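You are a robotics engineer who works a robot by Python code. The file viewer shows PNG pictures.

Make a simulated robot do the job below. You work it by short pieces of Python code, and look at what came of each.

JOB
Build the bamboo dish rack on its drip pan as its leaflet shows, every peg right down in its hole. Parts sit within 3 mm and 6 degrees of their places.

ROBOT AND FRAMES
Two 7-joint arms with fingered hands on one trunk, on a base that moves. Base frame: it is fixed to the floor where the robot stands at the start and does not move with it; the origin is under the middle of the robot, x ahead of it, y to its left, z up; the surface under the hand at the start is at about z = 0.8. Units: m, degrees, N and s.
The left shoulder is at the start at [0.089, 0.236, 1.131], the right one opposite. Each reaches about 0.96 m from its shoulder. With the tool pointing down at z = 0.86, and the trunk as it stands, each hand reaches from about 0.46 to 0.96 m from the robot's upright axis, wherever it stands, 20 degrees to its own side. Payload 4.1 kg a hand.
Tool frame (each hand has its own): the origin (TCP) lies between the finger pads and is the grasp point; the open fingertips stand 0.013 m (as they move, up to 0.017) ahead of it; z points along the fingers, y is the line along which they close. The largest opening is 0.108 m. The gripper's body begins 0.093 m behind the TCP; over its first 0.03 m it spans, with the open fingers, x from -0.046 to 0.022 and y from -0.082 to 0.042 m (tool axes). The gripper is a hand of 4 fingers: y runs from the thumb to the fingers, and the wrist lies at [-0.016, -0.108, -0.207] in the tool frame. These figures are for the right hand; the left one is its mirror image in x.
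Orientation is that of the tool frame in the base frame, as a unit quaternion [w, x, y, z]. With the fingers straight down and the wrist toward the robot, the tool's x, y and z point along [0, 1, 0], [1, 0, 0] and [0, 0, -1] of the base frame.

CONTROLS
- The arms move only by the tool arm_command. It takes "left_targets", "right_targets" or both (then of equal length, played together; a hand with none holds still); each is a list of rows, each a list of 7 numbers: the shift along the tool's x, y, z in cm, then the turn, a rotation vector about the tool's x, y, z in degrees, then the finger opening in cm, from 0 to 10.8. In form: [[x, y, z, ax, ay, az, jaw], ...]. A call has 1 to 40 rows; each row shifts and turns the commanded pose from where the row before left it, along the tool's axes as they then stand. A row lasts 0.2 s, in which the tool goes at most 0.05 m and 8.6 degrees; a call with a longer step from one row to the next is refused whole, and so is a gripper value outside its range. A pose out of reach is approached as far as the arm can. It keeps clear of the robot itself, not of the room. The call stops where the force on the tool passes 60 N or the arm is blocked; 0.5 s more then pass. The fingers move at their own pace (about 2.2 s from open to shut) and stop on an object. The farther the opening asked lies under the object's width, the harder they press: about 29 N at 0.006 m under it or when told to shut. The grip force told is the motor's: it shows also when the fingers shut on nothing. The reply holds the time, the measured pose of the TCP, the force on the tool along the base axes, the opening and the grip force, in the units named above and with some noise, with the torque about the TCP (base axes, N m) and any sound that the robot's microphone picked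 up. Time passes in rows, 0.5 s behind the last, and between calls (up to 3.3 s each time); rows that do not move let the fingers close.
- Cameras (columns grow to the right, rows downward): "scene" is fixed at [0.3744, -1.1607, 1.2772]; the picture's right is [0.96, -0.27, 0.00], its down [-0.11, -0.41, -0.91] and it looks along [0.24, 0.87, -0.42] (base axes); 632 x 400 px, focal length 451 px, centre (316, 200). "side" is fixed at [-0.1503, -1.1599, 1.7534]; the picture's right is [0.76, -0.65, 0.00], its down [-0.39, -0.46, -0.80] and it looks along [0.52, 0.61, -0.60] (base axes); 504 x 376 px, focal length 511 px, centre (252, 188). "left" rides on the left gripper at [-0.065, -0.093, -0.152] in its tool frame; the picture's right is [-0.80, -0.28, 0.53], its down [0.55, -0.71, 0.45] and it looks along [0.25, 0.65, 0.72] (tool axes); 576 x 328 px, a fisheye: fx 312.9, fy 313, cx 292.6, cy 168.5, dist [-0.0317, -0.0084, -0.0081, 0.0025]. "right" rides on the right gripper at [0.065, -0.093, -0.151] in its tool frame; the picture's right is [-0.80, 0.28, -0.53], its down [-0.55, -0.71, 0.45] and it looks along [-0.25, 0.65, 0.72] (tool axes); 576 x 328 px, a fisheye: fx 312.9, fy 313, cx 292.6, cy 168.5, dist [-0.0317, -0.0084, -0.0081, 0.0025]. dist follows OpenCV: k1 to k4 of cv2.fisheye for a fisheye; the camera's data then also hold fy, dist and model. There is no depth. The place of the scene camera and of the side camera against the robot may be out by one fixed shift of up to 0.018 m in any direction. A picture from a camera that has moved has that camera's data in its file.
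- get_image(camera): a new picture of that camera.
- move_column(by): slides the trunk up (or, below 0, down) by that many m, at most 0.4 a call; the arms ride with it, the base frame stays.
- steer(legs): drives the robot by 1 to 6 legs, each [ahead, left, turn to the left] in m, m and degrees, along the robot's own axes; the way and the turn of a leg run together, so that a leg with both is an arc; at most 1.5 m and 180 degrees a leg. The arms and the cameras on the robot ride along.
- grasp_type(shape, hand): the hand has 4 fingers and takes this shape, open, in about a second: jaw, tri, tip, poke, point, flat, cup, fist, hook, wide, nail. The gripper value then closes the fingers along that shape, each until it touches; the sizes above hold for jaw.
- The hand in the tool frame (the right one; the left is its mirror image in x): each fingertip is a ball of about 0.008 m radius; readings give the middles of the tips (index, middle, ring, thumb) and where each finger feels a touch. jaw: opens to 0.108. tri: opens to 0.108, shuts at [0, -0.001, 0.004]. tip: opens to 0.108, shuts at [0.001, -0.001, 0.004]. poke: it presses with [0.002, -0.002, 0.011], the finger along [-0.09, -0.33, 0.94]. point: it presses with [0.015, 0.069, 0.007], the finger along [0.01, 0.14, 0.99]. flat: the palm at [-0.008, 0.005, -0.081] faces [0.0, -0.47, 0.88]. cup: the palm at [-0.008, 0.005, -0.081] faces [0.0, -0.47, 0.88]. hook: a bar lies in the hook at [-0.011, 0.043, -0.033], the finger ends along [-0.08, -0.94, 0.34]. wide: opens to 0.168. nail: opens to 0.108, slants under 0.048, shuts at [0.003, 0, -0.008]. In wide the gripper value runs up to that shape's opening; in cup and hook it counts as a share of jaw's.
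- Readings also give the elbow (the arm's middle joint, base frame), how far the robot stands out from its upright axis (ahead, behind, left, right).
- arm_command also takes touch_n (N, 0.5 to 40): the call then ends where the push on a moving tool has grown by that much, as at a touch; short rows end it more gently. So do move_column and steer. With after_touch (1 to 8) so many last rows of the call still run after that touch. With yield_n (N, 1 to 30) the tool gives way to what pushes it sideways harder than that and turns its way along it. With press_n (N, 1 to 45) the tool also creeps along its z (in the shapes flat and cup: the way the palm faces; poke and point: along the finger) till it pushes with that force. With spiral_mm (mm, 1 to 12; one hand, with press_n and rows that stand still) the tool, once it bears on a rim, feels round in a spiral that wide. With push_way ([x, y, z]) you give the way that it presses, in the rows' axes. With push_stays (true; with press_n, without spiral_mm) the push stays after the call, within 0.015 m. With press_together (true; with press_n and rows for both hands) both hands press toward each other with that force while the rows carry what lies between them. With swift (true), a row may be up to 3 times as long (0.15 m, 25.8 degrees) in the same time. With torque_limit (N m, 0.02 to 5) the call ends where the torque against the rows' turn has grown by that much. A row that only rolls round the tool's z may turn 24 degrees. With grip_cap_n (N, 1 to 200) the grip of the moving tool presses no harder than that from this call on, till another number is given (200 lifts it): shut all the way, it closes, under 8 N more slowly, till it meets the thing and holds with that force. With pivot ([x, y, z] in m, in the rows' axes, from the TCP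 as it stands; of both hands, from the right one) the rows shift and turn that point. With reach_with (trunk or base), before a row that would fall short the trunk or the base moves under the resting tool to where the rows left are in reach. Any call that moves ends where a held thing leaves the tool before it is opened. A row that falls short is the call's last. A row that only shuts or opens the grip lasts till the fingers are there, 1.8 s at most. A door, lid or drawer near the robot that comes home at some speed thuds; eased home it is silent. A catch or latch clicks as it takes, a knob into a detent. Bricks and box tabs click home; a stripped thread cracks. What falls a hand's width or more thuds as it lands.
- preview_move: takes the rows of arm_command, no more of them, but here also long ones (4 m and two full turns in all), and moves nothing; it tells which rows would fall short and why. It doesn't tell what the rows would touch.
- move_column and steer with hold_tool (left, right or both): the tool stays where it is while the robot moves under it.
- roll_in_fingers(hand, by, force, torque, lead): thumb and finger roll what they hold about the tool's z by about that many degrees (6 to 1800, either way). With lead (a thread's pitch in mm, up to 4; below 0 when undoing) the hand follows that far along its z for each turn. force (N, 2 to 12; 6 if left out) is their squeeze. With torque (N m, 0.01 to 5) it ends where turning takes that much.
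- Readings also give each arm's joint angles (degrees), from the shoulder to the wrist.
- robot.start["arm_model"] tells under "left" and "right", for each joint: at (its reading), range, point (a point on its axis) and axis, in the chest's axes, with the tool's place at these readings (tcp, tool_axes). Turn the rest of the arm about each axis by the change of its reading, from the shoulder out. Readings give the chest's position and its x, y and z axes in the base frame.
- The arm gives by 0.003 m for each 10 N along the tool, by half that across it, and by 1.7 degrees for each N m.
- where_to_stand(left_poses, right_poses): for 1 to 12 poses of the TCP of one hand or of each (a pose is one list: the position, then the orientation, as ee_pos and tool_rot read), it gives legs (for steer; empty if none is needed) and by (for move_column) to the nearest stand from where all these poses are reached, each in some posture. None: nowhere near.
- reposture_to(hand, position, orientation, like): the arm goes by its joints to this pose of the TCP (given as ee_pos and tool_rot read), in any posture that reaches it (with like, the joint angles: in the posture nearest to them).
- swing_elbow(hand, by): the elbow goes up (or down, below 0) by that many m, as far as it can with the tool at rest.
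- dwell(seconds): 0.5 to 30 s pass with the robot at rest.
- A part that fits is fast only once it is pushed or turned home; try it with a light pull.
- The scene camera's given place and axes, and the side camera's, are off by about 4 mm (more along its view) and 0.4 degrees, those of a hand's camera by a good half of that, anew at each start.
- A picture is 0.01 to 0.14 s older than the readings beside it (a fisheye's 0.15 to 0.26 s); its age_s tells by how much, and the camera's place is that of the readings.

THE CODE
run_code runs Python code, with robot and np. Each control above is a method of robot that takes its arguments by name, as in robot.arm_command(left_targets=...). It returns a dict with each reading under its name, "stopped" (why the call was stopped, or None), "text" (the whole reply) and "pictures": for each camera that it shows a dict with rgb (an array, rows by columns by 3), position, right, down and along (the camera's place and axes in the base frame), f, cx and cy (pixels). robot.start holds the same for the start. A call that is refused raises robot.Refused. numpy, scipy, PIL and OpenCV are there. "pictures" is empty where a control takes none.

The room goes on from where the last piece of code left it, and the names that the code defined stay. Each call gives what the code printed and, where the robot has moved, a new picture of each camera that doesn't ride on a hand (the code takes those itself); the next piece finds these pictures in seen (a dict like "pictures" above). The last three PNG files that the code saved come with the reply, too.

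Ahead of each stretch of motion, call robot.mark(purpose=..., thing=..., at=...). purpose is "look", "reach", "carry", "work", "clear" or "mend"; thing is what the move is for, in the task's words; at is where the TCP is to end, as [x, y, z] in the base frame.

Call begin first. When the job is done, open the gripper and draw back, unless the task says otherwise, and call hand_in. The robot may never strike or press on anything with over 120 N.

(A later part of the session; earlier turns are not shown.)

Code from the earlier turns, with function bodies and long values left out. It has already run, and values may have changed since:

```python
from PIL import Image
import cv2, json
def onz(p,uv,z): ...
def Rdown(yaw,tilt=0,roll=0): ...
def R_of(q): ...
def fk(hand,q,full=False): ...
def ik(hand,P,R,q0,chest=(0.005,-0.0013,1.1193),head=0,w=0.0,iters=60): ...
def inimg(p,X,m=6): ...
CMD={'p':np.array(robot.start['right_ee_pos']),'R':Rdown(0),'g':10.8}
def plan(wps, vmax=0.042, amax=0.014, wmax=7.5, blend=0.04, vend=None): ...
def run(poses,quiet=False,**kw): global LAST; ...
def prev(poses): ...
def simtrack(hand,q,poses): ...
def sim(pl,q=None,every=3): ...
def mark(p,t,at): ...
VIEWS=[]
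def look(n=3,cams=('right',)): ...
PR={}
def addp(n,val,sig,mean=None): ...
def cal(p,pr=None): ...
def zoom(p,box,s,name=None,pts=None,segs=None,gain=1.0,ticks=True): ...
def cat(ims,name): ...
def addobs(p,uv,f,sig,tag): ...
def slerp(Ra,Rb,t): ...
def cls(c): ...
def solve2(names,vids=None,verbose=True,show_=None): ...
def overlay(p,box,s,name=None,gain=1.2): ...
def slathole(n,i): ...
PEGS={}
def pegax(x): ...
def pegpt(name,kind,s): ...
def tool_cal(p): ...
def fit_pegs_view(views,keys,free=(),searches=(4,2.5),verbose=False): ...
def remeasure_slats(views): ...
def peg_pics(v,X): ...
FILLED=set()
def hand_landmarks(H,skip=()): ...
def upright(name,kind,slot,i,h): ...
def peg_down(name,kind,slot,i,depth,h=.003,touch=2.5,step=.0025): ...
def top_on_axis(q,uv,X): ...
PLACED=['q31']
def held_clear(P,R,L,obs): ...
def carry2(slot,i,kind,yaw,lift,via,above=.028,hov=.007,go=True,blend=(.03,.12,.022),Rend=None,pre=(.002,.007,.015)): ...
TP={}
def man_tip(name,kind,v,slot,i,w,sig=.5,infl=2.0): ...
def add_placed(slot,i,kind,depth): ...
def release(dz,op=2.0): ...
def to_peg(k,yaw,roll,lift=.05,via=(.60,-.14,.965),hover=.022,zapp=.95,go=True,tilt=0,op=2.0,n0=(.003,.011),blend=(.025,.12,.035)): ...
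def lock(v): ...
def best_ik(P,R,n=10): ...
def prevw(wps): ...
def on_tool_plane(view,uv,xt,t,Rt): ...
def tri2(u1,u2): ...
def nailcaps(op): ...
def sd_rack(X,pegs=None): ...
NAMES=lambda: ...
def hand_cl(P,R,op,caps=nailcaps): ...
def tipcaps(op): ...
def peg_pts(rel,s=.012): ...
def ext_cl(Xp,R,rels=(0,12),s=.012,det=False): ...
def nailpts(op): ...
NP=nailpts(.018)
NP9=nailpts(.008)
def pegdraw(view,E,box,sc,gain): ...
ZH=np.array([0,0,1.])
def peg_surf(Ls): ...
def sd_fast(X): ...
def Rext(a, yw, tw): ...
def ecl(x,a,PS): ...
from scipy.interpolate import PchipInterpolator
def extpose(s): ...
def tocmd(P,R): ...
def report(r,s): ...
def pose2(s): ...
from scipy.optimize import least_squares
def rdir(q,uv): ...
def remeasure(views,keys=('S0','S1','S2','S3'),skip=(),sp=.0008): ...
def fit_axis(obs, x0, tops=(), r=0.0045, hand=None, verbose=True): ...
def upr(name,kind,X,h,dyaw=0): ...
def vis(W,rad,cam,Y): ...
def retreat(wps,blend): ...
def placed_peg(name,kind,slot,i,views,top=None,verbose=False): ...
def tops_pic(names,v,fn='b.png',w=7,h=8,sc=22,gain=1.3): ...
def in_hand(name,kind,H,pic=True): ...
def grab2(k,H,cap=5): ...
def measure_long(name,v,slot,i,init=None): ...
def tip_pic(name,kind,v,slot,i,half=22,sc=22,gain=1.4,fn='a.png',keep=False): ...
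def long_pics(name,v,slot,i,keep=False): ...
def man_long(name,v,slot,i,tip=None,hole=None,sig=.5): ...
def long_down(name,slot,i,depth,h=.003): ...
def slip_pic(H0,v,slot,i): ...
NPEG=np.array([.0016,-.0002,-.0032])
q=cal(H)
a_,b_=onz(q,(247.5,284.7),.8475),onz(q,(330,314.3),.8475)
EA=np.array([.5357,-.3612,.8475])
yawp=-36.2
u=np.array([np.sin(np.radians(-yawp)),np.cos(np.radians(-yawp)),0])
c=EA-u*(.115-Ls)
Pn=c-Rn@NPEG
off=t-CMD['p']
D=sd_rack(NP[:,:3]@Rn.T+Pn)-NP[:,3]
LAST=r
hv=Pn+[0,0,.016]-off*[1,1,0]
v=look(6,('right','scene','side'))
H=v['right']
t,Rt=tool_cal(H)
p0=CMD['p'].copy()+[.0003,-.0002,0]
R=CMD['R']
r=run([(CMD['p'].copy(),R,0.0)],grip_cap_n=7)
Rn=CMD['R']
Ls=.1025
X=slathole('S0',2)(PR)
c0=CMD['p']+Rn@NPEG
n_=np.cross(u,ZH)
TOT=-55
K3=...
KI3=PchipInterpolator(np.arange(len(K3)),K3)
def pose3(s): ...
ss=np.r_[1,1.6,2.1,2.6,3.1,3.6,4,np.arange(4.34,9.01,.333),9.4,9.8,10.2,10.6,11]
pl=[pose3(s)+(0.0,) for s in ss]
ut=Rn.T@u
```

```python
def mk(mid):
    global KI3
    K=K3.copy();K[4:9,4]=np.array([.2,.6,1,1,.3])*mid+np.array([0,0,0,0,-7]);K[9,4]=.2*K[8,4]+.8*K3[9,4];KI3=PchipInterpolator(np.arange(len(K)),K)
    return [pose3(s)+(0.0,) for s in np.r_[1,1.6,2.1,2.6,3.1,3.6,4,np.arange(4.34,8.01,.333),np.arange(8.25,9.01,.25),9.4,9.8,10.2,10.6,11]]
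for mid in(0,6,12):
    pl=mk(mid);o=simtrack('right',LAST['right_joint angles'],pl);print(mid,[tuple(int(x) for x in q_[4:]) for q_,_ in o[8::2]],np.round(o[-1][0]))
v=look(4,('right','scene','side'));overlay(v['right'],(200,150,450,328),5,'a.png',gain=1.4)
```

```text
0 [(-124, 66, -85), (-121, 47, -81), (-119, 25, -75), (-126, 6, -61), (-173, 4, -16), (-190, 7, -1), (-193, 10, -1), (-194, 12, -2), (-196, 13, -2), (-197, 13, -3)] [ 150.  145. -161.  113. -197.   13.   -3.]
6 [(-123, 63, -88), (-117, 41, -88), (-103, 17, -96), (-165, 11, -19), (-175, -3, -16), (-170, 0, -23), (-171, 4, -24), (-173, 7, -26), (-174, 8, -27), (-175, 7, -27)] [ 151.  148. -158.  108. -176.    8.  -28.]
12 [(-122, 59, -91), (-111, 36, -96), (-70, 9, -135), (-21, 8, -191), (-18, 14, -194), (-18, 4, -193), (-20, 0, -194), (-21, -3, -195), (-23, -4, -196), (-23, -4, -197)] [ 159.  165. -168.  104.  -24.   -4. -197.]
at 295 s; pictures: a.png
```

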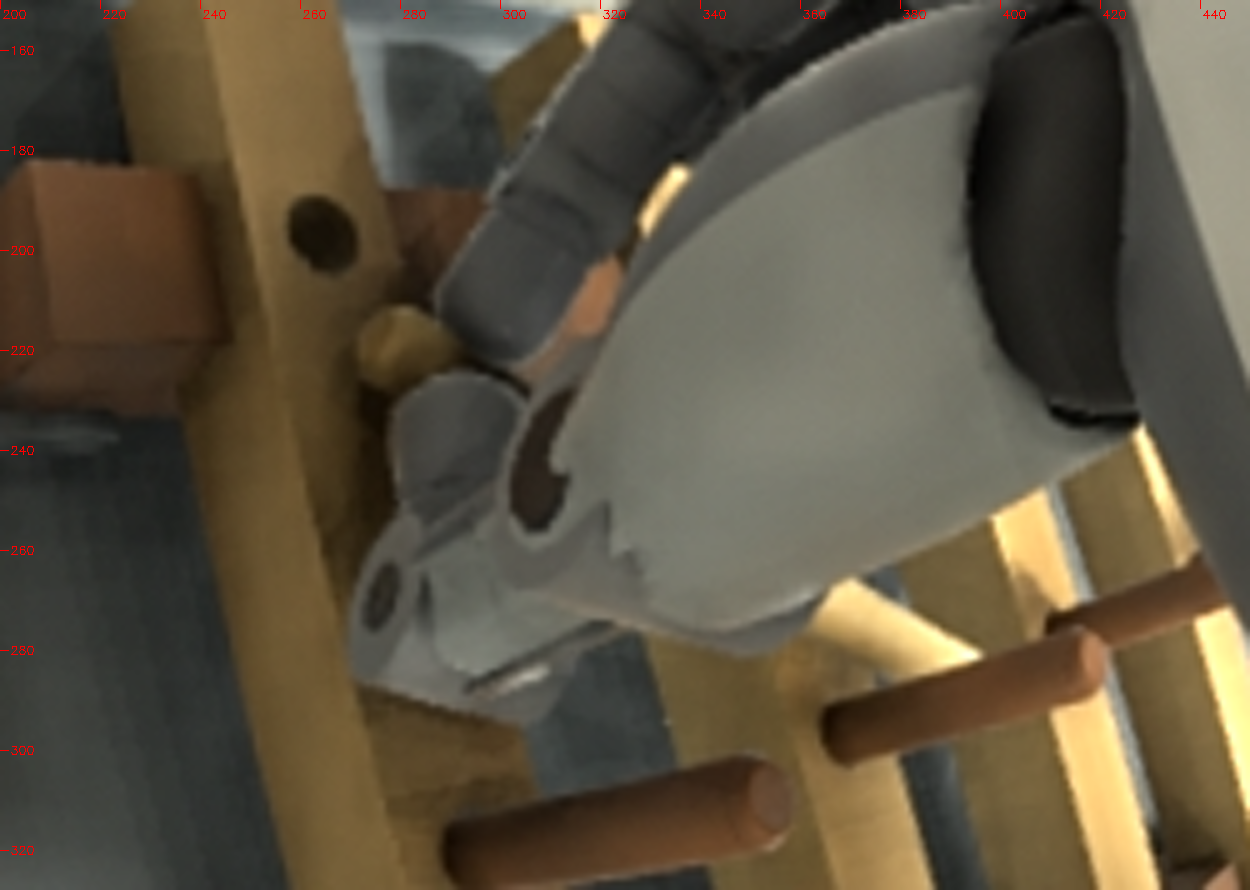

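```python
H=v['right'];print(hand_landmarks(H));solve2([],[H['id']],False);t,Rt=tool_cal(H);q=cal(H)
a_,b_=onz(q,(277.5,218),.8475),onz(q,(379,277.5),.8475);print(np.round(a_,4),np.round(b_,4),round(np.degrees(np.arctan2(*(a_-b_)[:2])),1),np.round(t+Rt@NPEG,4))
u=(a_-b_)/np.linalg.norm(a_-b_);ut=Rt.T@u;yawp2=-np.degrees(np.arctan2(u[0],u[1]));print(np.round(ut,3));Rn=CMD['R']
# twist chosen so that the hand's yaw ends at about -52
for tw in np.arange(-40,10,1.):
    R=Rext(90,tw,0);yw=np.degrees(np.arctan2(R[1,2],R[0,2]))-90
    if abs(yw+52)<.51: TW=tw
print(TW)
K3[9:,4]=TW;K3[4:9,4]=[0,1,1,-1,.45*TW];K3[9,4]=.9*TW;K3[11,3]+=.003;K3[10,3]+=.005
KI3=PchipInterpolator(np.arange(len(K3)),K3)
pl=[pose3(s)+(0.0,) for s in np.r_[1,1.6,2.1,2.6,3.1,3.6,4,np.arange(4.34,8.01,.333),np.arange(8.25,9.01,.25),9.4,9.8,10.2,10.5,10.8,11]]
print([round((sd_rack((NPEG+np.outer(np.linspace(-Ls,.012,30),ut))@R.T+P)).min()*1000-4.5) for P,R,_ in pl],np.round(pl[-1][1]@ut,3))
o=prev(pl+[(pl[-1][0]-[0,0,.04],pl[-1][1],0.0)])
if 'every row is in reach' in o['text']:
    mark('mend','dropped long peg',pl[-1][0]);r=run(pl+[pl[-1]]*3);print(r['right_fingertips'],r.get('right_touch'))
    v=look(6,('right','scene','side'));H=v['right']
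    overlay(H,(230,170,450,328),6,'a.png',gain=1.2)
    cat([overlay(v['scene'],(270,190,360,300),9,gain=1.2),overlay(v['side'],(260,180,350,290),9,gain=1.3)],'b.png')
```

```text
1
[ 0.5341 -0.3628  0.8475] [ 0.4845 -0.443   0.8475] 31.7 [ 0.528  -0.3717  0.8458]
[ 0.993 -0.064 -0.095]
-16.0
[3, 8, 12, 14, 17, 20, 24, 29, 31, 33, 36, 41, 45, 49, 54, 54, 51, 44, 38, 34, 29, 25, 22, 20, 18, 15, 12, 9, 6] [ 0.002 -0.005  1.   ]
30 rows: every row is in reach
right fingertips at the last pose, as now bent (base frame): [[0.55, -0.579, 0.917], [0.502, -0.598, 0.911], [0.492, -0.6, 0.894], [0.536, -0.564, 0.918]]
t 302.0 stopped: None | ee_pos=[0.5483, -0.567, 0.9549] contact_force=[-0.4, -0.7, 0.5] wrist_torque=[-0.04, 0.0, 0.01] gripper_width=0.0028 finger_force=7.0 joint angles=[-16.1, 50.0, 27.0, 97.3, -81.7, 23.5, -135.0] elbow=[0.0059, -0.5397, 0.8796]
    ["right joints allow a turn about the tool's z of: [360.0, -20.0]", 'stops so far: 1, the hardest at 78 N']
    err mm [-2.7  2.6  0.3] deg [-0.09 -0.08  0.4 ]
[[0.0029, 0.0088, -0.0063], [-0.0092, -0.0015, -0.0628], [-0.0273, -0.0046, -0.0706], [0.0018, -0.0103, -0.0089]] [[0.0005, 0.0042, -0.0043], None, None, [-0.0004, -0.0038, -0.0027]]
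at 302 s; pictures: scene, side, a.png, b.png
```

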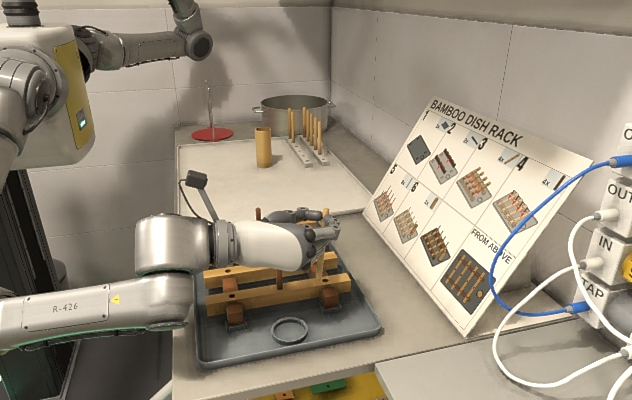

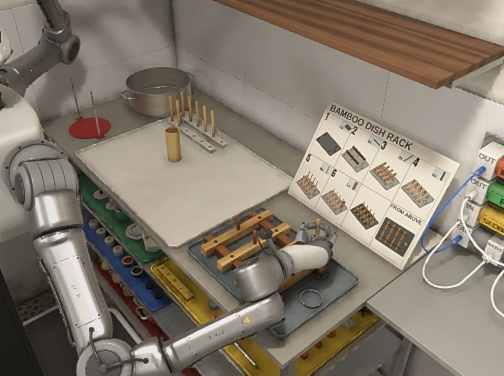

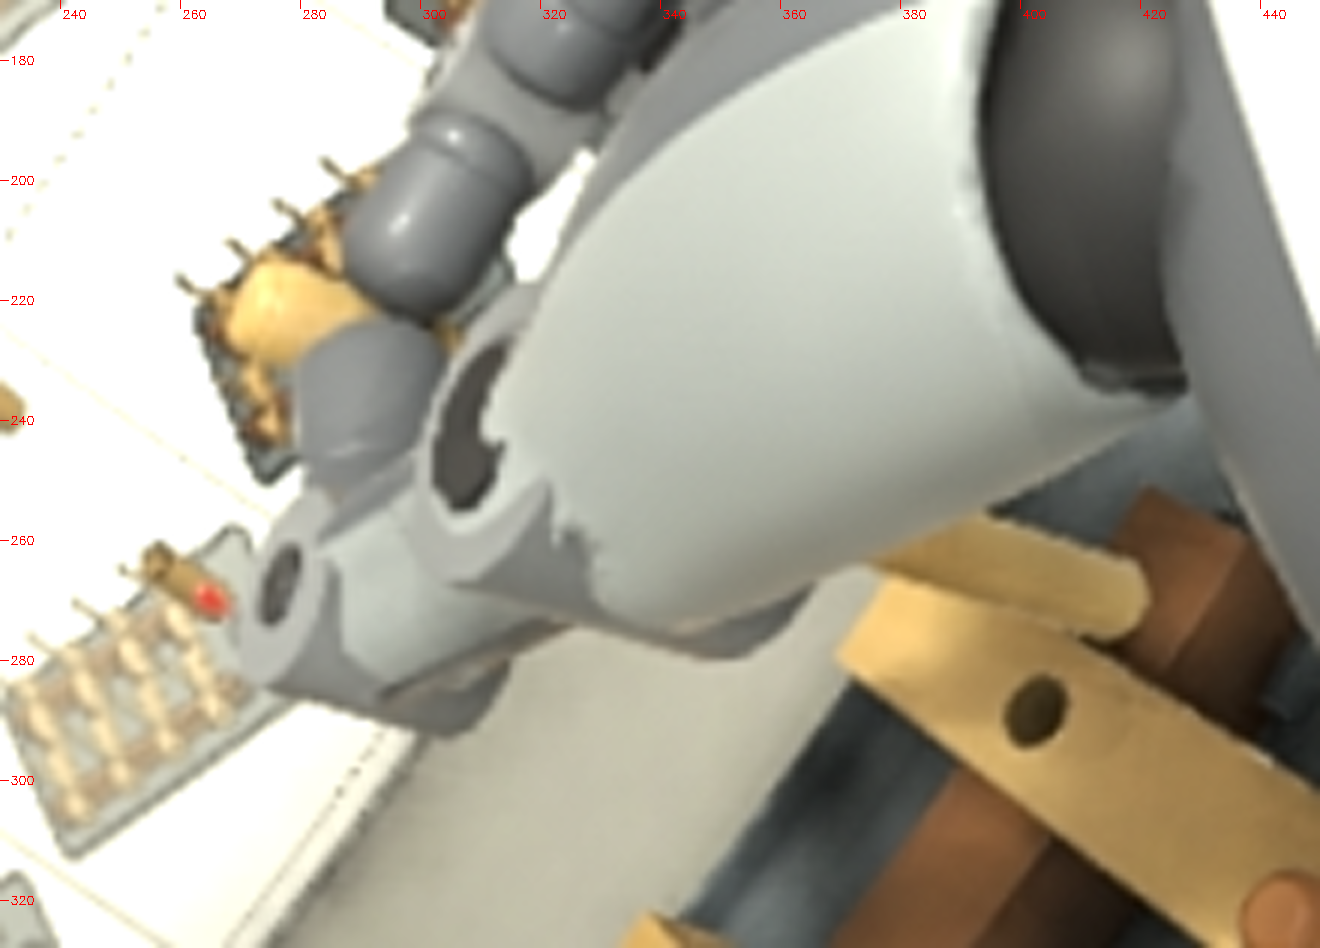

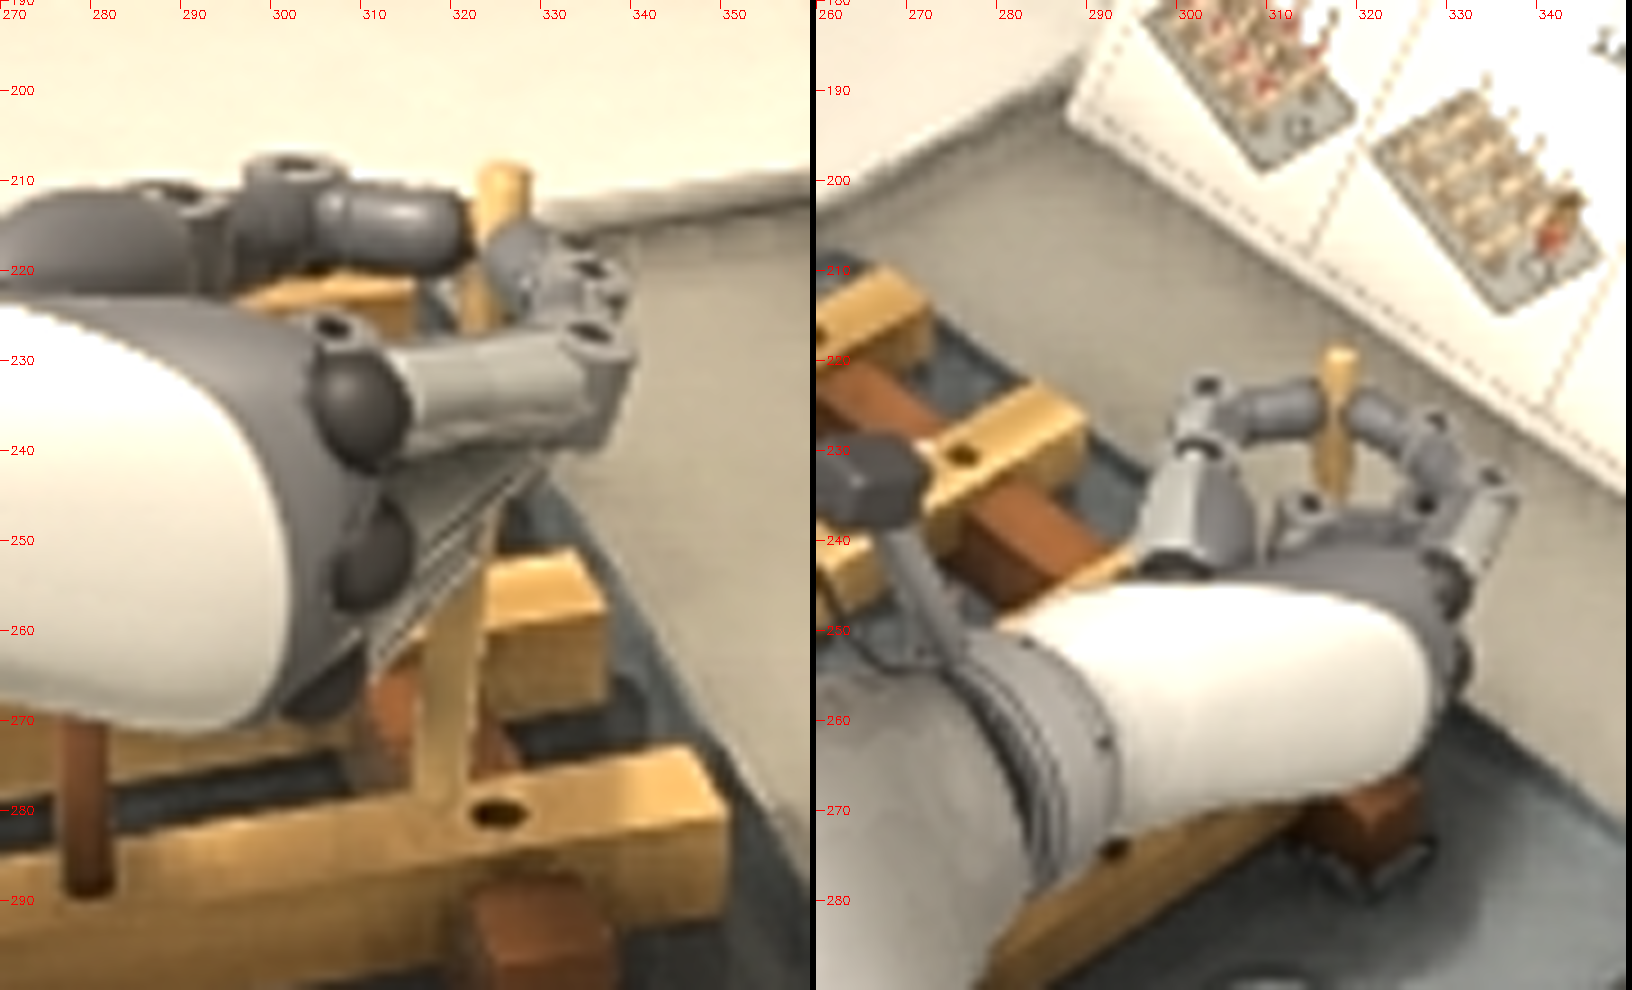

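```python
def fit_axis(obs,x0,tops=(),bots=(),r=.0046,L=.115,hs=.001,verbose=True):
    RY=[]
    for vw,box,s,xo,pts,sg in obs:
        q=cal(vw)
        for X_,Y_ in pts: RY.append((q['position'],rdir(q,(box[0]+(X_-xo)/s,box[1]+Y_/s)),sg/q['f'],vw['cam']=='right',0))
    for k,lst in((1,tops),(2,bots)):
        for vw,box,s,xo,(X_,Y_),sg in lst:
            q=cal(vw);RY.append((q['position'],rdir(q,(box[0]+(X_-xo)/s,box[1]+Y_/s)),sg/q['f'],vw['cam']=='right',k))
    def res(x):
        a=pegax(x);o=[]
        for c,d,sg,h,k in RY:
            c=c+x[5:8]*h;w=x[:3]-c;n=np.cross(a,d);n/=np.linalg.norm(n);up=np.cross(d,n);up*=np.sign(up@a);D=np.linalg.norm(w-a*(0 if k==1 else L if k==2 else L/2))
            if k==0: o.append((abs(w@n)-r)/D/sg)
            elif k==1: o.append((w@up+(r-.001)*abs(a@d))/D/sg)
            else: o.append(((w-a*L)@up-(r-.001)*abs(a@d))/D/sg)
        return np.r_[o,x[5:8]/hs]
    s=least_squares(res,np.r_[x0,0,0,0],x_scale=[.001]*3+[1,1]+[.001]*3,loss='soft_l1')
    C=np.linalg.inv(s.jac.T@s.jac);x=s.x;J=np.c_[np.eye(3),-L*np.radians(1)*np.eye(3)[:,:2],np.zeros((3,3))]
    if verbose: print('fit',np.round(x,4),'res',np.round(s.fun,1),'tip sd mm',np.round(np.sqrt(np.diag(J@C@J.T))*1000,2))
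    return x[:5]
FILLED.discard((0,2));print(hand_landmarks(H));solve2([],[H['id']],True);t,Rt=tool_cal(H)
x=fit_axis([(H,(230,170),6,0,[(1010,518),(1100,552),(900,574),(1000,607),(1070,630),(330,280),(270,362)],.5),
 (v['scene'],(270,190),9,0,[(480,180),(531,180),(462,320),(424,680),(478,680),(416,770),(470,770),(492,560)],.35),
 (v['side'],(260,180),9,816,[(1324,365),(1359,365),(1314,470),(1352,470)],.35)],np.r_[t+Rt@NPEG+[0,0,.012],5,5],
 tops=[(v['scene'],(270,190),9,0,(506,160),.5),(v['side'],(260,180),9,816,(1342,345),.5)],bots=[(H,(230,170),6,0,(1146,612),.5)],hs=.0005)
addp('p02a',x,[.001]*3+[3,3]);PEGS['p02a']=(0,0,'L');B=pegpt('p02a','L',None)(PR);X=slathole('S0',2)(PR)
print('tip-hole',np.round((B-X)*1000,1),'axis in tool',np.round(Rt.T@pegax(x),3))
S=v['scene'];D_=v['side'];print('forearm end',tri2((165,298),(266,311))[1],'housing top',tri2((170,238),(258,277))[1])
P,R=upr('p02a','L',X,.005,0);print('wrist now',np.round(CMD['p']+CMD['R']@[-.016,-.108,-.207],3),'upright',np.round(P+R@[-.016,-.108,-.207],3))
cat([zoom(S,(90,200,250,380),5,gain=1.3),zoom(D_,(190,230,330,376),6,gain=1.3)],'b.png')
```

```text
1
chi2 0.1 n 2
   v201 [-0.0011 -0.0003  0.0006 -0.0111  0.0279 -0.0077] +- [0.0005 0.0006 0.001  0.0767 0.0768 0.0791]
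fit [ 0.5501 -0.5688  0.9704  7.5383  5.6913  0.0017 -0.0004  0.0005] res [27.4 30.4 -6.7 -3.1 -0.6  0.7  0.8 -0.2 -1.1  0.6  0.2  0.  -0.3  0.7  0.2 -0.4  0.2 -1.2  1.9 -1.2 -1.7  1.1  3.4 -0.8  1.1] tip sd mm [0.45 0.74 1.41]
tip-hole [-13.6  -8.7  14. ] axis in tool [ 0.995 -0.066  0.069]
forearm end [ 0.3106 -0.657   0.9171] housing top [ 0.3233 -0.6166  0.9782]
wrist now [ 0.321 -0.61   0.966] upright [ 0.322 -0.61   0.924]
at 302 s; pictures: b.png
```

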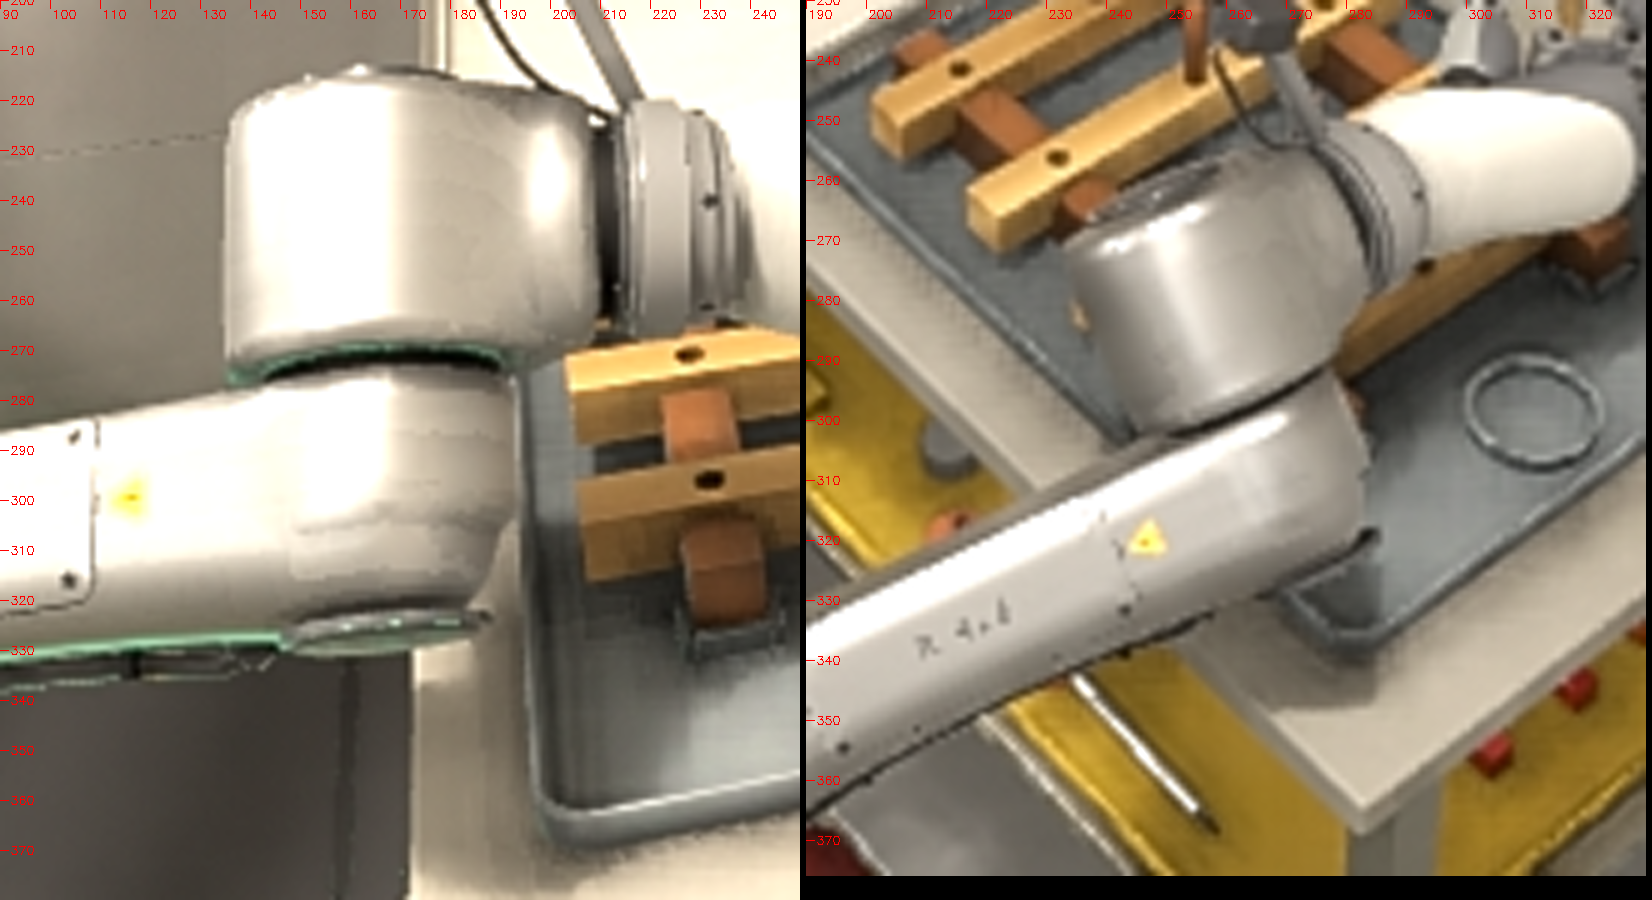

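```python
x=fit_axis([(H,(230,170),6,0,[(1010,518),(1100,552),(900,574),(1000,607),(1070,630),(330,280),(270,362)],.5),
 (v['scene'],(270,190),9,0,[(480,180),(531,180),(462,320),(424,680),(478,680),(416,770),(470,770),(492,560)],.35),
 (v['side'],(260,180),9,816,[(1324,365),(1359,365),(1314,470),(1352,470)],.35)],np.r_[.5501,-.5688,.9704,7.5,9.5],
 tops=[(v['scene'],(270,190),9,0,(506,160),.5),(v['side'],(260,180),9,816,(1342,345),.5)],bots=[(H,(230,170),6,0,(1146,612),.5)],hs=.0005)
PR['p02a'][:]=x;B=pegpt('p02a','L',None)(PR);print('tip-hole',np.round((B-X)*1000,1),'axis in tool',np.round(Rt.T@pegax(x),3))
ch=np.array(LAST['chest position']);qn=np.array(LAST['right_joint angles'])
def armpts(q):
    p,r_,pts,axs=fk('right',q,True);return pts+ch,axs
pts,axs=armpts(qn);print(np.round(pts,3),np.round(axs[5],2))
def family(P,R,q):
    q,e,m,el=ik('right',P,R,q,chest=tuple(ch),iters=12);out=[]
    for sgn in(1,-1):
        qq=q.copy()
        for it in range(14):
            p,r_,pts,axs=fk('right',qq,True);J=np.r_[np.cross(axs,p-pts).T,axs.T];n=np.linalg.svd(J)[2][-1]
            if it==0: n*=sgn*np.sign((fk('right',qq+n,True)[2][3]-pts[3])[2]);nprev=n
            n*=np.sign(n@nprev);nprev=n;qq,e,m,el=ik('right',P,R,qq+n*12,chest=tuple(ch),iters=6)
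            if e>.003: break
            out.append(qq.copy())
    return [q]+out
for i,dy in((2,0),(2,15),(0,0),(0,15)):
    Xh=slathole('S0',i)(PR);P,R=upr('p02a','L',Xh,-.02,dy);print('hole',i,'dyaw',dy,'wrist',np.round(P+R@[-.016,-.108,-.207],3))
    F=sorted(family(P,R,qn),key=lambda q:armpts(q)[0][3][2])
    for q_ in F[::4]:
        pts,axs=armpts(q_);w=P+R@[-.016,-.108,-.207];sg=np.sign(armpts(qn)[1][5]@[-.013,-.04,-.061]);print('   ',np.round(q_),'elbow',np.round(pts[3],2),'forearm end',np.round(w+sg*axs[5]*.07,3))
```

```text
fit [ 0.5504 -0.5677  0.9714  9.4506 11.4044  0.0003 -0.0002  0.0001] res [ 2.1  0.6 -0.   0.8  1.7  0.3  0.8 -0.4 -0.8  0.5  0.2 -0.2 -0.3  0.5  0.1 -0.9  0.7  0.3  0.5  0.  -0.9  0.2  0.5 -0.5  0.2] tip sd mm [0.4  0.59 0.66]
tip-hole [-16.8 -18.8  17.1] axis in tool [ 0.98  -0.123  0.154]
[[ 0.068 -0.164  1.112]
 [ 0.062 -0.238  1.113]
 [ 0.036 -0.325  1.042]
 [ 0.003 -0.539  0.882]
 [ 0.099 -0.593  0.882]
 [ 0.316 -0.607  0.969]
 [ 0.371 -0.606  0.963]] [0.07 0.71 0.7 ]
hole 2 dyaw 0 wrist [ 0.324 -0.608  0.887]
    [   8.   15.   57.   91.  -96.   57. -149.] elbow [ 0.14 -0.36  0.76] forearm end [ 0.327 -0.631  0.821]
    [  -0.   23.   44.   90.  -86.   44. -149.] elbow [ 0.09 -0.41  0.77] forearm end [ 0.327 -0.631  0.821]
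    [  -7.   31.   33.   90.  -73.   31. -153.] elbow [ 0.05 -0.45  0.79] forearm end [ 0.327 -0.627  0.82 ]
    [  39.    6.   99.   93. -125.   92. -163.] elbow [ 0.32 -0.28  0.82] forearm end [ 0.327 -0.614  0.818]
    [  49.    7.  113.   95. -136.  102. -171.] elbow [ 0.37 -0.28  0.86] forearm end [ 0.327 -0.605  0.817]
hole 2 dyaw 15 wrist [ 0.341 -0.665  0.887]
    [  12.   22.   59.   78.  -90.   73. -156.] elbow [ 0.17 -0.4   0.78] forearm end [ 0.348 -0.679  0.819]
    [   5.   28.   46.   78.  -77.   61. -157.] elbow [ 0.12 -0.44  0.79] forearm end [ 0.348 -0.678  0.819]
    [  -2.   35.   34.   79.  -63.   50. -161.] elbow [ 0.08 -0.47  0.81] forearm end [ 0.347 -0.673  0.818]
    [  40.   14.  100.   81. -127.  106. -166.] elbow [ 0.33 -0.34  0.84] forearm end [ 0.345 -0.667  0.817]
hole 0 dyaw 0 wrist [ 0.174 -0.608  0.887]
    [   1.    8.   74.  102.  -92.   74. -148.] elbow [ 0.09 -0.32  0.74] forearm end [ 0.177 -0.633  0.822]
    [  -9.   13.   61.  102.  -83.   61. -149.] elbow [ 0.02 -0.35  0.75] forearm end [ 0.177 -0.632  0.822]
    [ -19.   19.   50.  102.  -72.   47. -152.] elbow [-0.04 -0.38  0.77] forearm end [ 0.177 -0.628  0.82 ]
    [ -26.   26.   40.  103.  -59.   36. -160.] elbow [-0.08 -0.42  0.8 ] forearm end [ 0.177 -0.619  0.818]
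hole 0 dyaw 15 wrist [ 0.191 -0.665  0.887]
    [   4.   16.   74.   91.  -87.   88. -151.] elbow [ 0.11 -0.37  0.75] forearm end [ 0.2   -0.685  0.821]
    [  -6.   20.   61.   91.  -76.   75. -153.] elbow [ 0.04 -0.4   0.76] forearm end [ 0.199 -0.683  0.82 ]
    [ -15.   26.   49.   92.  -64.   63. -158.] elbow [-0.01 -0.42  0.79] forearm end [ 0.198 -0.677  0.819]
at 302 s; pictures: none, as the robot has not moved
```

```python
X00=slathole('S0',0)(PR);print(X00)
cs=cal(VIEWS[[i for i,p in enumerate(VIEWS) if p['cam']=='scene'][-1]])['position'];cd=cal(VIEWS[[i for i,p in enumerate(VIEWS) if p['cam']=='side'][-1]])['position']
for dy in (-20,-10,0,10,20):
    P,R=upr('p02a','L',X00,.007,dy);C=nailcaps(.003);W=C[:,:3]@R.T+P
    P2,_=upr('p02a','L',X00,-.02,dy)
    q,err,mg,el=ik('right',P2,R,LAST['right_joint angles'])
    print(dy,np.round(P,3),'vis scene',round(vis(W,C[:,3],cs,X00)*1000,1),'side',round(vis(W,C[:,3],cd,X00)*1000,1),'cl',hand_cl(P2,R,.02),np.round(q),round(err,4),np.round(el,3),'wrist',np.round(P2+R@[-.016,-.108,-.207],3))
```

```text
[ 0.3986 -0.5717  0.843 ]
-20 [ 0.402 -0.572  0.949] vis scene 32.0 side -6.9 cl (np.float64(0.03324861021285486), 'S0', array([-0.03 ,  0.013, -0.042])) [ -24.   13.   44.  113.  -90.   23. -138.] 0.0 [-0.076 -0.341  0.778] wrist [ 0.175 -0.529  0.887]
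-10 [ 0.402 -0.571  0.949] vis scene 27.1 side -9.7 cl (np.float64(0.03442081274627192), 'S0', array([-0.03 ,  0.007, -0.043])) [ -14.    9.   57.  108.  -87.   47. -147.] 0.0 [-0.008 -0.323  0.753] wrist [ 0.171 -0.568  0.887]
0 [ 0.402 -0.57   0.949] vis scene 20.5 side -7.0 cl (np.float64(0.03508575920818631), 'R2s', array([-0.031,  0.026, -0.049])) [  -8.   11.   64.  102.  -84.   63. -150.] 0.0 [ 0.031 -0.341  0.751] wrist [ 0.174 -0.608  0.887]
10 [ 0.402 -0.57   0.949] vis scene 11.7 side -2.9 cl (np.float64(0.03506412542188484), 'R2s', array([-0.031,  0.026, -0.049])) [  -4.   16.   65.   95.  -81.   75. -152.] 0.0 [ 0.053 -0.37   0.759] wrist [ 0.183 -0.647  0.887]
20 [ 0.401 -0.569  0.949] vis scene 0.7 side -2.7 cl (np.float64(0.03531197243031502), 'R2s', array([-0.031,  0.026, -0.049])) [  -3.   21.   63.   87.  -77.   83. -155.] 0.0 [ 0.063 -0.403  0.772] wrist [ 0.2   -0.683  0.887]
at 302 s; pictures: none, as the robot has not moved
```

```python
DY=-10
Pf,Rf=upr('p02a','L',X00,.008,DY)
p0,R0=CMD['p'].copy(),CMD['R']
Bt=R0.T@(pegpt('p02a','L',None)(PR)-p0);Tt=R0.T@(PR['p02a'][:3]-p0)
Rm=slerp(R0,Rf,.45)
pl=plan([(np.array([.472,-.603,.872])-Rm@Bt,Rm,0.),(Pf+[0,-.002,.016],Rf,0.),(Pf,Rf,0.)],blend=[.04,.012],vmax=.022,amax=.007)
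for P,R,_ in pl:
    peg=np.linspace(P+R@Bt,P+R@Tt,20);D=sd_rack(peg)-.0045
    h=hand_cl(P,R,.003)
    print(np.round(P+R@Bt,3),'peg',round(D.min()*1000,1),NAMES()[D.min(1).argmin()],'hand',round(h[0]*1000,1),h[1],'wrist',np.round(P+R@[-.016,-.108,-.207],3))
prev(pl+[(Pf-[0,0,.03],Rf,0.)]);sim(pl)
```

```text
[ 0.528 -0.591  0.861] peg 15.6 S0 hand 49.5 q01 wrist [ 0.316 -0.61   0.965]
[ 0.519 -0.593  0.863] peg 18.0 S0 hand 48.5 q01 wrist [ 0.306 -0.611  0.964]
[ 0.504 -0.596  0.865] peg 22.0 S0 hand 48.8 q01 wrist [ 0.289 -0.612  0.962]
[ 0.487 -0.598  0.868] peg 19.9 q01 hand 53.0 q01 wrist [ 0.269 -0.611  0.96 ]
[ 0.469 -0.597  0.87 ] peg 15.5 q01 hand 59.3 q01 wrist [ 0.249 -0.608  0.956]
[ 0.451 -0.594  0.87 ] peg 21.0 q01 hand 65.5 q01 wrist [ 0.229 -0.601  0.95 ]
[ 0.434 -0.588  0.869] peg 22.3 S0 hand 71.8 q01 wrist [ 0.209 -0.592  0.944]
[ 0.416 -0.581  0.868] peg 20.5 S0 hand 76.2 S0 wrist [ 0.19  -0.581  0.938]
[ 0.402 -0.575  0.865] peg 17.5 S0 hand 73.5 S0 wrist [ 0.174 -0.572  0.93 ]
[ 0.399 -0.572  0.855] peg 7.9 S0 hand 65.8 S0 wrist [ 0.171 -0.569  0.92 ]
[ 0.399 -0.572  0.851] peg 3.5 S0 hand 61.5 S0 wrist [ 0.171 -0.568  0.915]
12 rows: every row is in reach
right fingertips at the last pose, as now bent (base frame): [[0.399, -0.581, 0.92], [0.346, -0.595, 0.901], [0.339, -0.593, 0.882], [0.388, -0.565, 0.921]]
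    [ 0.521 -0.58   0.961] [ -19.   47.   30.   99.  -80.   23. -136.] [-0.019 -0.526  0.871]
    [ 0.462 -0.585  0.968] [ -25.   39.   36.  105.  -76.   22. -138.] [-0.067 -0.487  0.85 ]
    [ 0.406 -0.573  0.964] [ -30.   29.   40.  112.  -73.   21. -141.] [-0.107 -0.43   0.825]
    [ 0.402 -0.571  0.95 ] [ -29.   26.   40.  112.  -72.   23. -145.] [-0.104 -0.412  0.812]
at 302 s; pictures: scene, side
```

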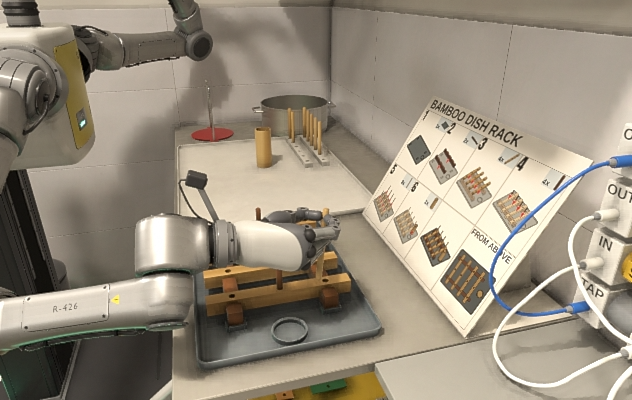

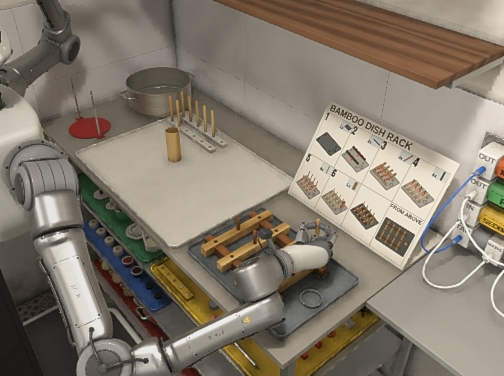

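```python
mark('carry','long light peg to its hole',Pf)
m0=np.array(LAST['right_ee_pos']);Rm0=R_of(LAST['right_tool_rot'])
bt=Rm0.T@(pegpt('p02a','L',None)(PR)-m0);tt=Rm0.T@(PR['p02a'][:3]-m0)
r=run(pl+[pl[-1]]*3,touch_n=None) if False else run(pl+[pl[-1]]*3)
print(r['right_joint angles'],r['right_elbow'],r['right_fingertips'],r.get('right_touch'))
v=look(4,('right','scene','side'))
m1=np.array(r['right_ee_pos']);Rm1=R_of(r['right_tool_rot'])
T_=m1+Rm1@tt;B_=m1+Rm1@bt;a=(T_-B_)/np.linalg.norm(T_-B_)
x0=np.r_[T_,np.degrees(np.arctan(a[:2]/a[2]))];print('pred',x0,'tip-hole',np.round((B_-X00)*1000,1))
addp('p00a',x0,[.0015,.0015,.002,3,3]);PEGS['p00a']=(0,0,'L')
long_pics('p00a',v,0,0)
Image.fromarray(cv2.resize(np.asarray(v['right']['rgb']).astype(np.uint8),None,fx=2,fy=2,interpolation=cv2.INTER_CUBIC)).save('c.png')
```

```text
t 305.3 stopped: None | ee_pos=[0.401, -0.568, 0.9494] contact_force=[-0.5, -0.5, -0.1] wrist_torque=[-0.02, -0.04, 0.01] gripper_width=0.0026 finger_force=6.8 joint angles=[-29.4, 25.1, 40.4, 112.3, -72.3, 23.8, -144.7] elbow=[-0.106, -0.4099, 0.8089]
    ["right joints allow a turn about the tool's z of: [360.0, -20.0]", 'stops so far: 1, the hardest at 78 N']
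    err mm [-1.2  2.9 -0.1] deg [-0.19 -0.05  0.45]
[-29.4, 25.1, 40.4, 112.3, -72.3, 23.8, -144.7] [-0.106, -0.4099, 0.8089] [[0.0029, 0.0088, -0.0063], [-0.0092, -0.0015, -0.0628], [-0.0273, -0.0046, -0.0706], [0.0018, -0.0103, -0.0089]] [[0.0014, 0.0041, -0.0032], None, None, [0.0001, -0.0038, -0.0024]]
pred [ 0.3997 -0.5718  0.9655  0.0793  0.0151] tip-hole [ 1.  -0.1  7.5]
   tip centre in picture [478. 493.] hole [671. 555.]
at 305 s; pictures: scene, side, b.png, a.png, c.png
```

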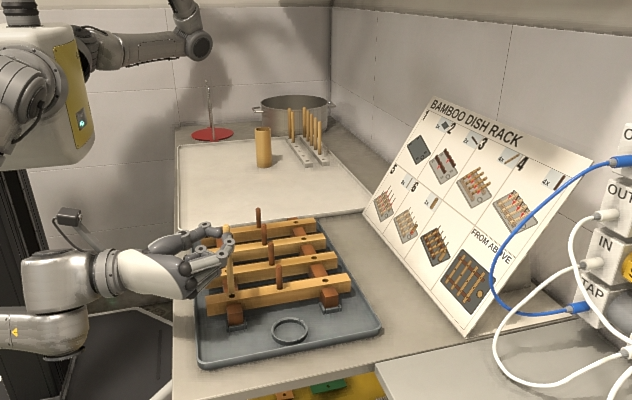

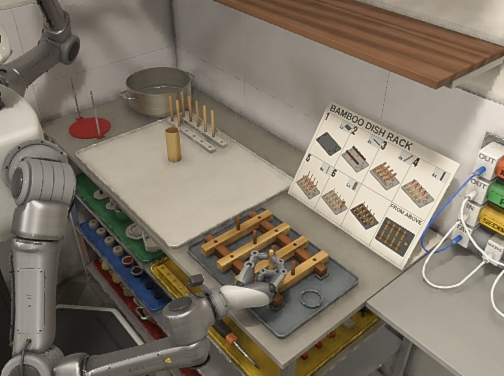

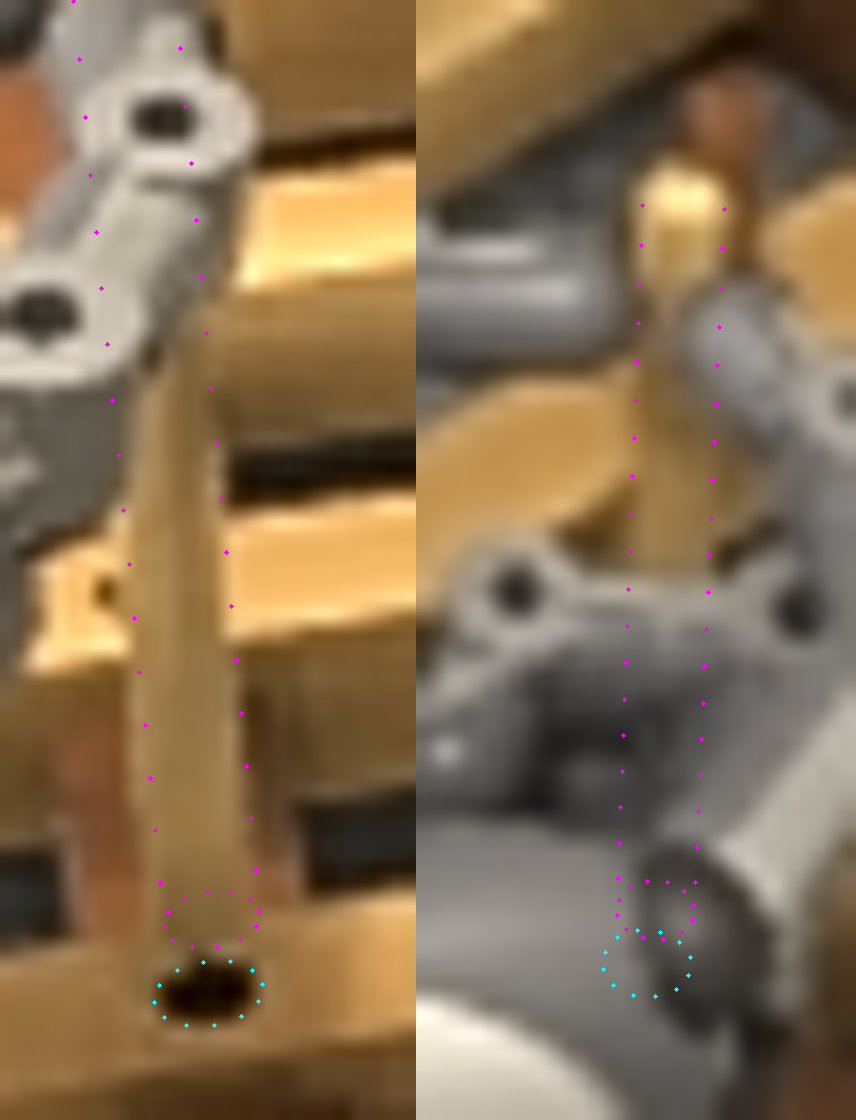

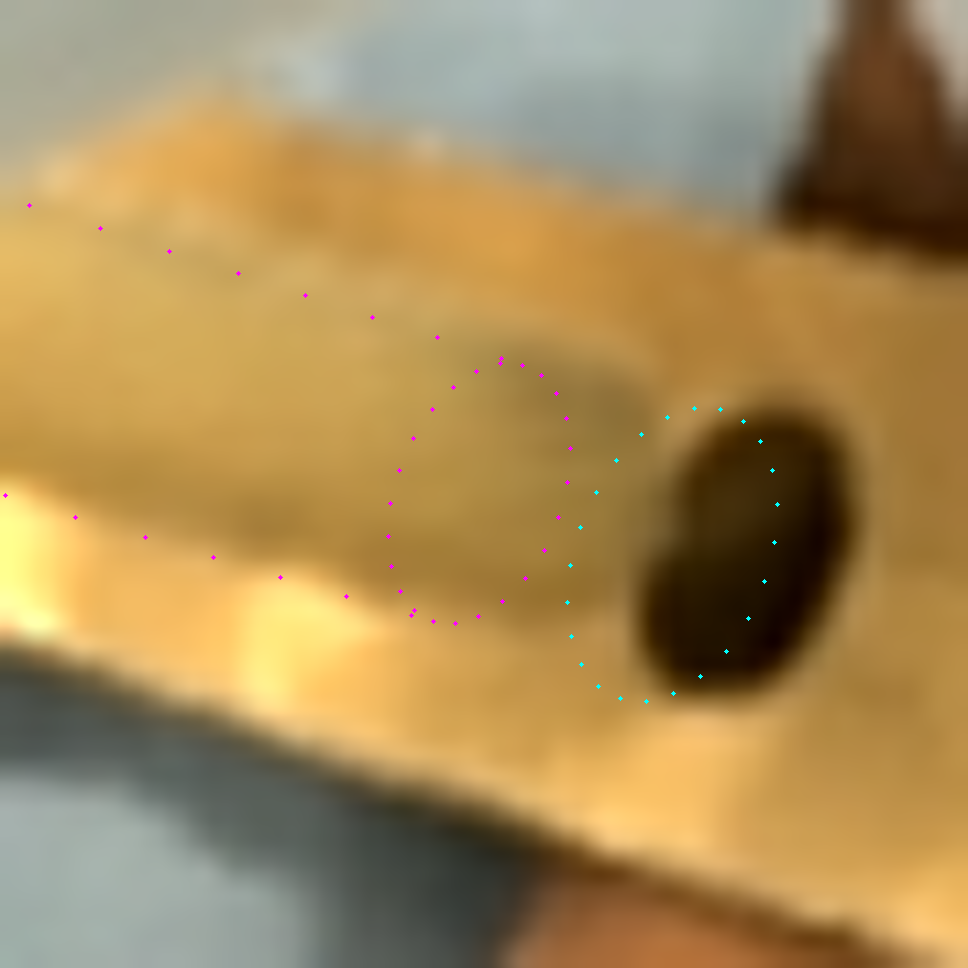

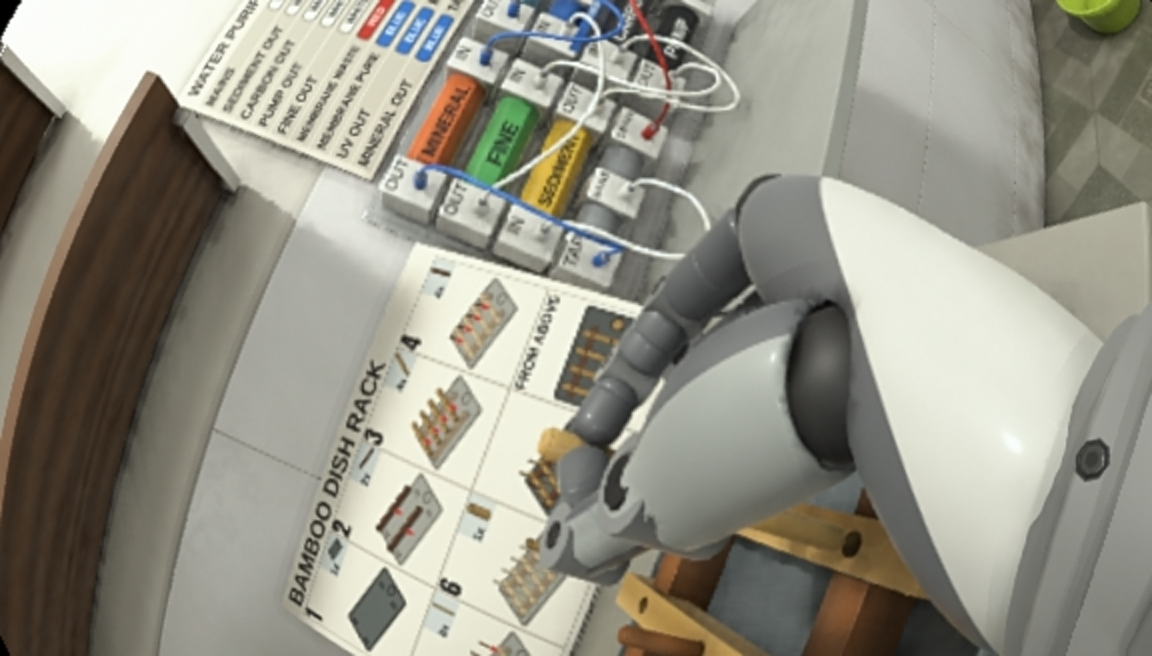

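```python
H=v['right']
addobs(H,np.array((748,552))/TP['sc']+TP['o'],slathole('S0',0),.3,('S0',0))
n=hand_landmarks(H,[(0,0)]);print(n)
solve2([],[H['id']],True)
bs,ss=TP['scene'];bd,sd_=TP['side'];bh=np.r_[TP['o'],TP['o']+44]
obs=[(H,bh,22,0,[(100,205),(300,255),(450,300),(580,335),(50,500),(170,535),(310,572),(430,605),(540,625)],.4),
     (v['scene'],bs,16,0,[(126,600),(135,720),(142,800),(150,900),(222,480),(228,600),(243,740),(251,850)],.3),
     (v['side'],bd,20,416,[(632,220),(728,220),(632,540),(712,540)],.4)]
x=fit_axis(obs,x0,tops=[(v['side'],bd,20,416,(683,162),.4)],bots=[(v['scene'],bs,16,0,(205,958),.5),(H,bh,22,0,(678,510),.6)],hs=.0003)
PR['p00a']=x.copy();print('tip-hole',np.round((pegpt('p00a','L',None)(PR)-X00)*1000,1))
long_pics('p00a',v,0,0,keep=True)
```

```text
0
chi2 0.2 n 2
   v204 [-0.0021  0.0002  0.001  -0.0036  0.0492 -0.0166] +- [0.0006 0.0005 0.001  0.0772 0.077  0.0791]
fit [ 0.4015 -0.5695  0.965   1.5536  1.3536  0.0001 -0.0001  0.    ] res [ 0.1  1.2  1.   1.3  0.5  0.8  0.9  1.1  0.1  0.7  0.5  0.2  0.  -0.  -0.3  0.9  1.2  0.8  0.7 -0.8  0.6 -0.3 -0.   0.1  0.2 -0.2  0.1] tip sd mm [0.31 0.36 0.56]
tip-hole [-0.2 -0.5  7. ]
   tip centre in picture [588. 491.] hole [745. 552.]
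at 305 s; pictures: b.png, a.png
```

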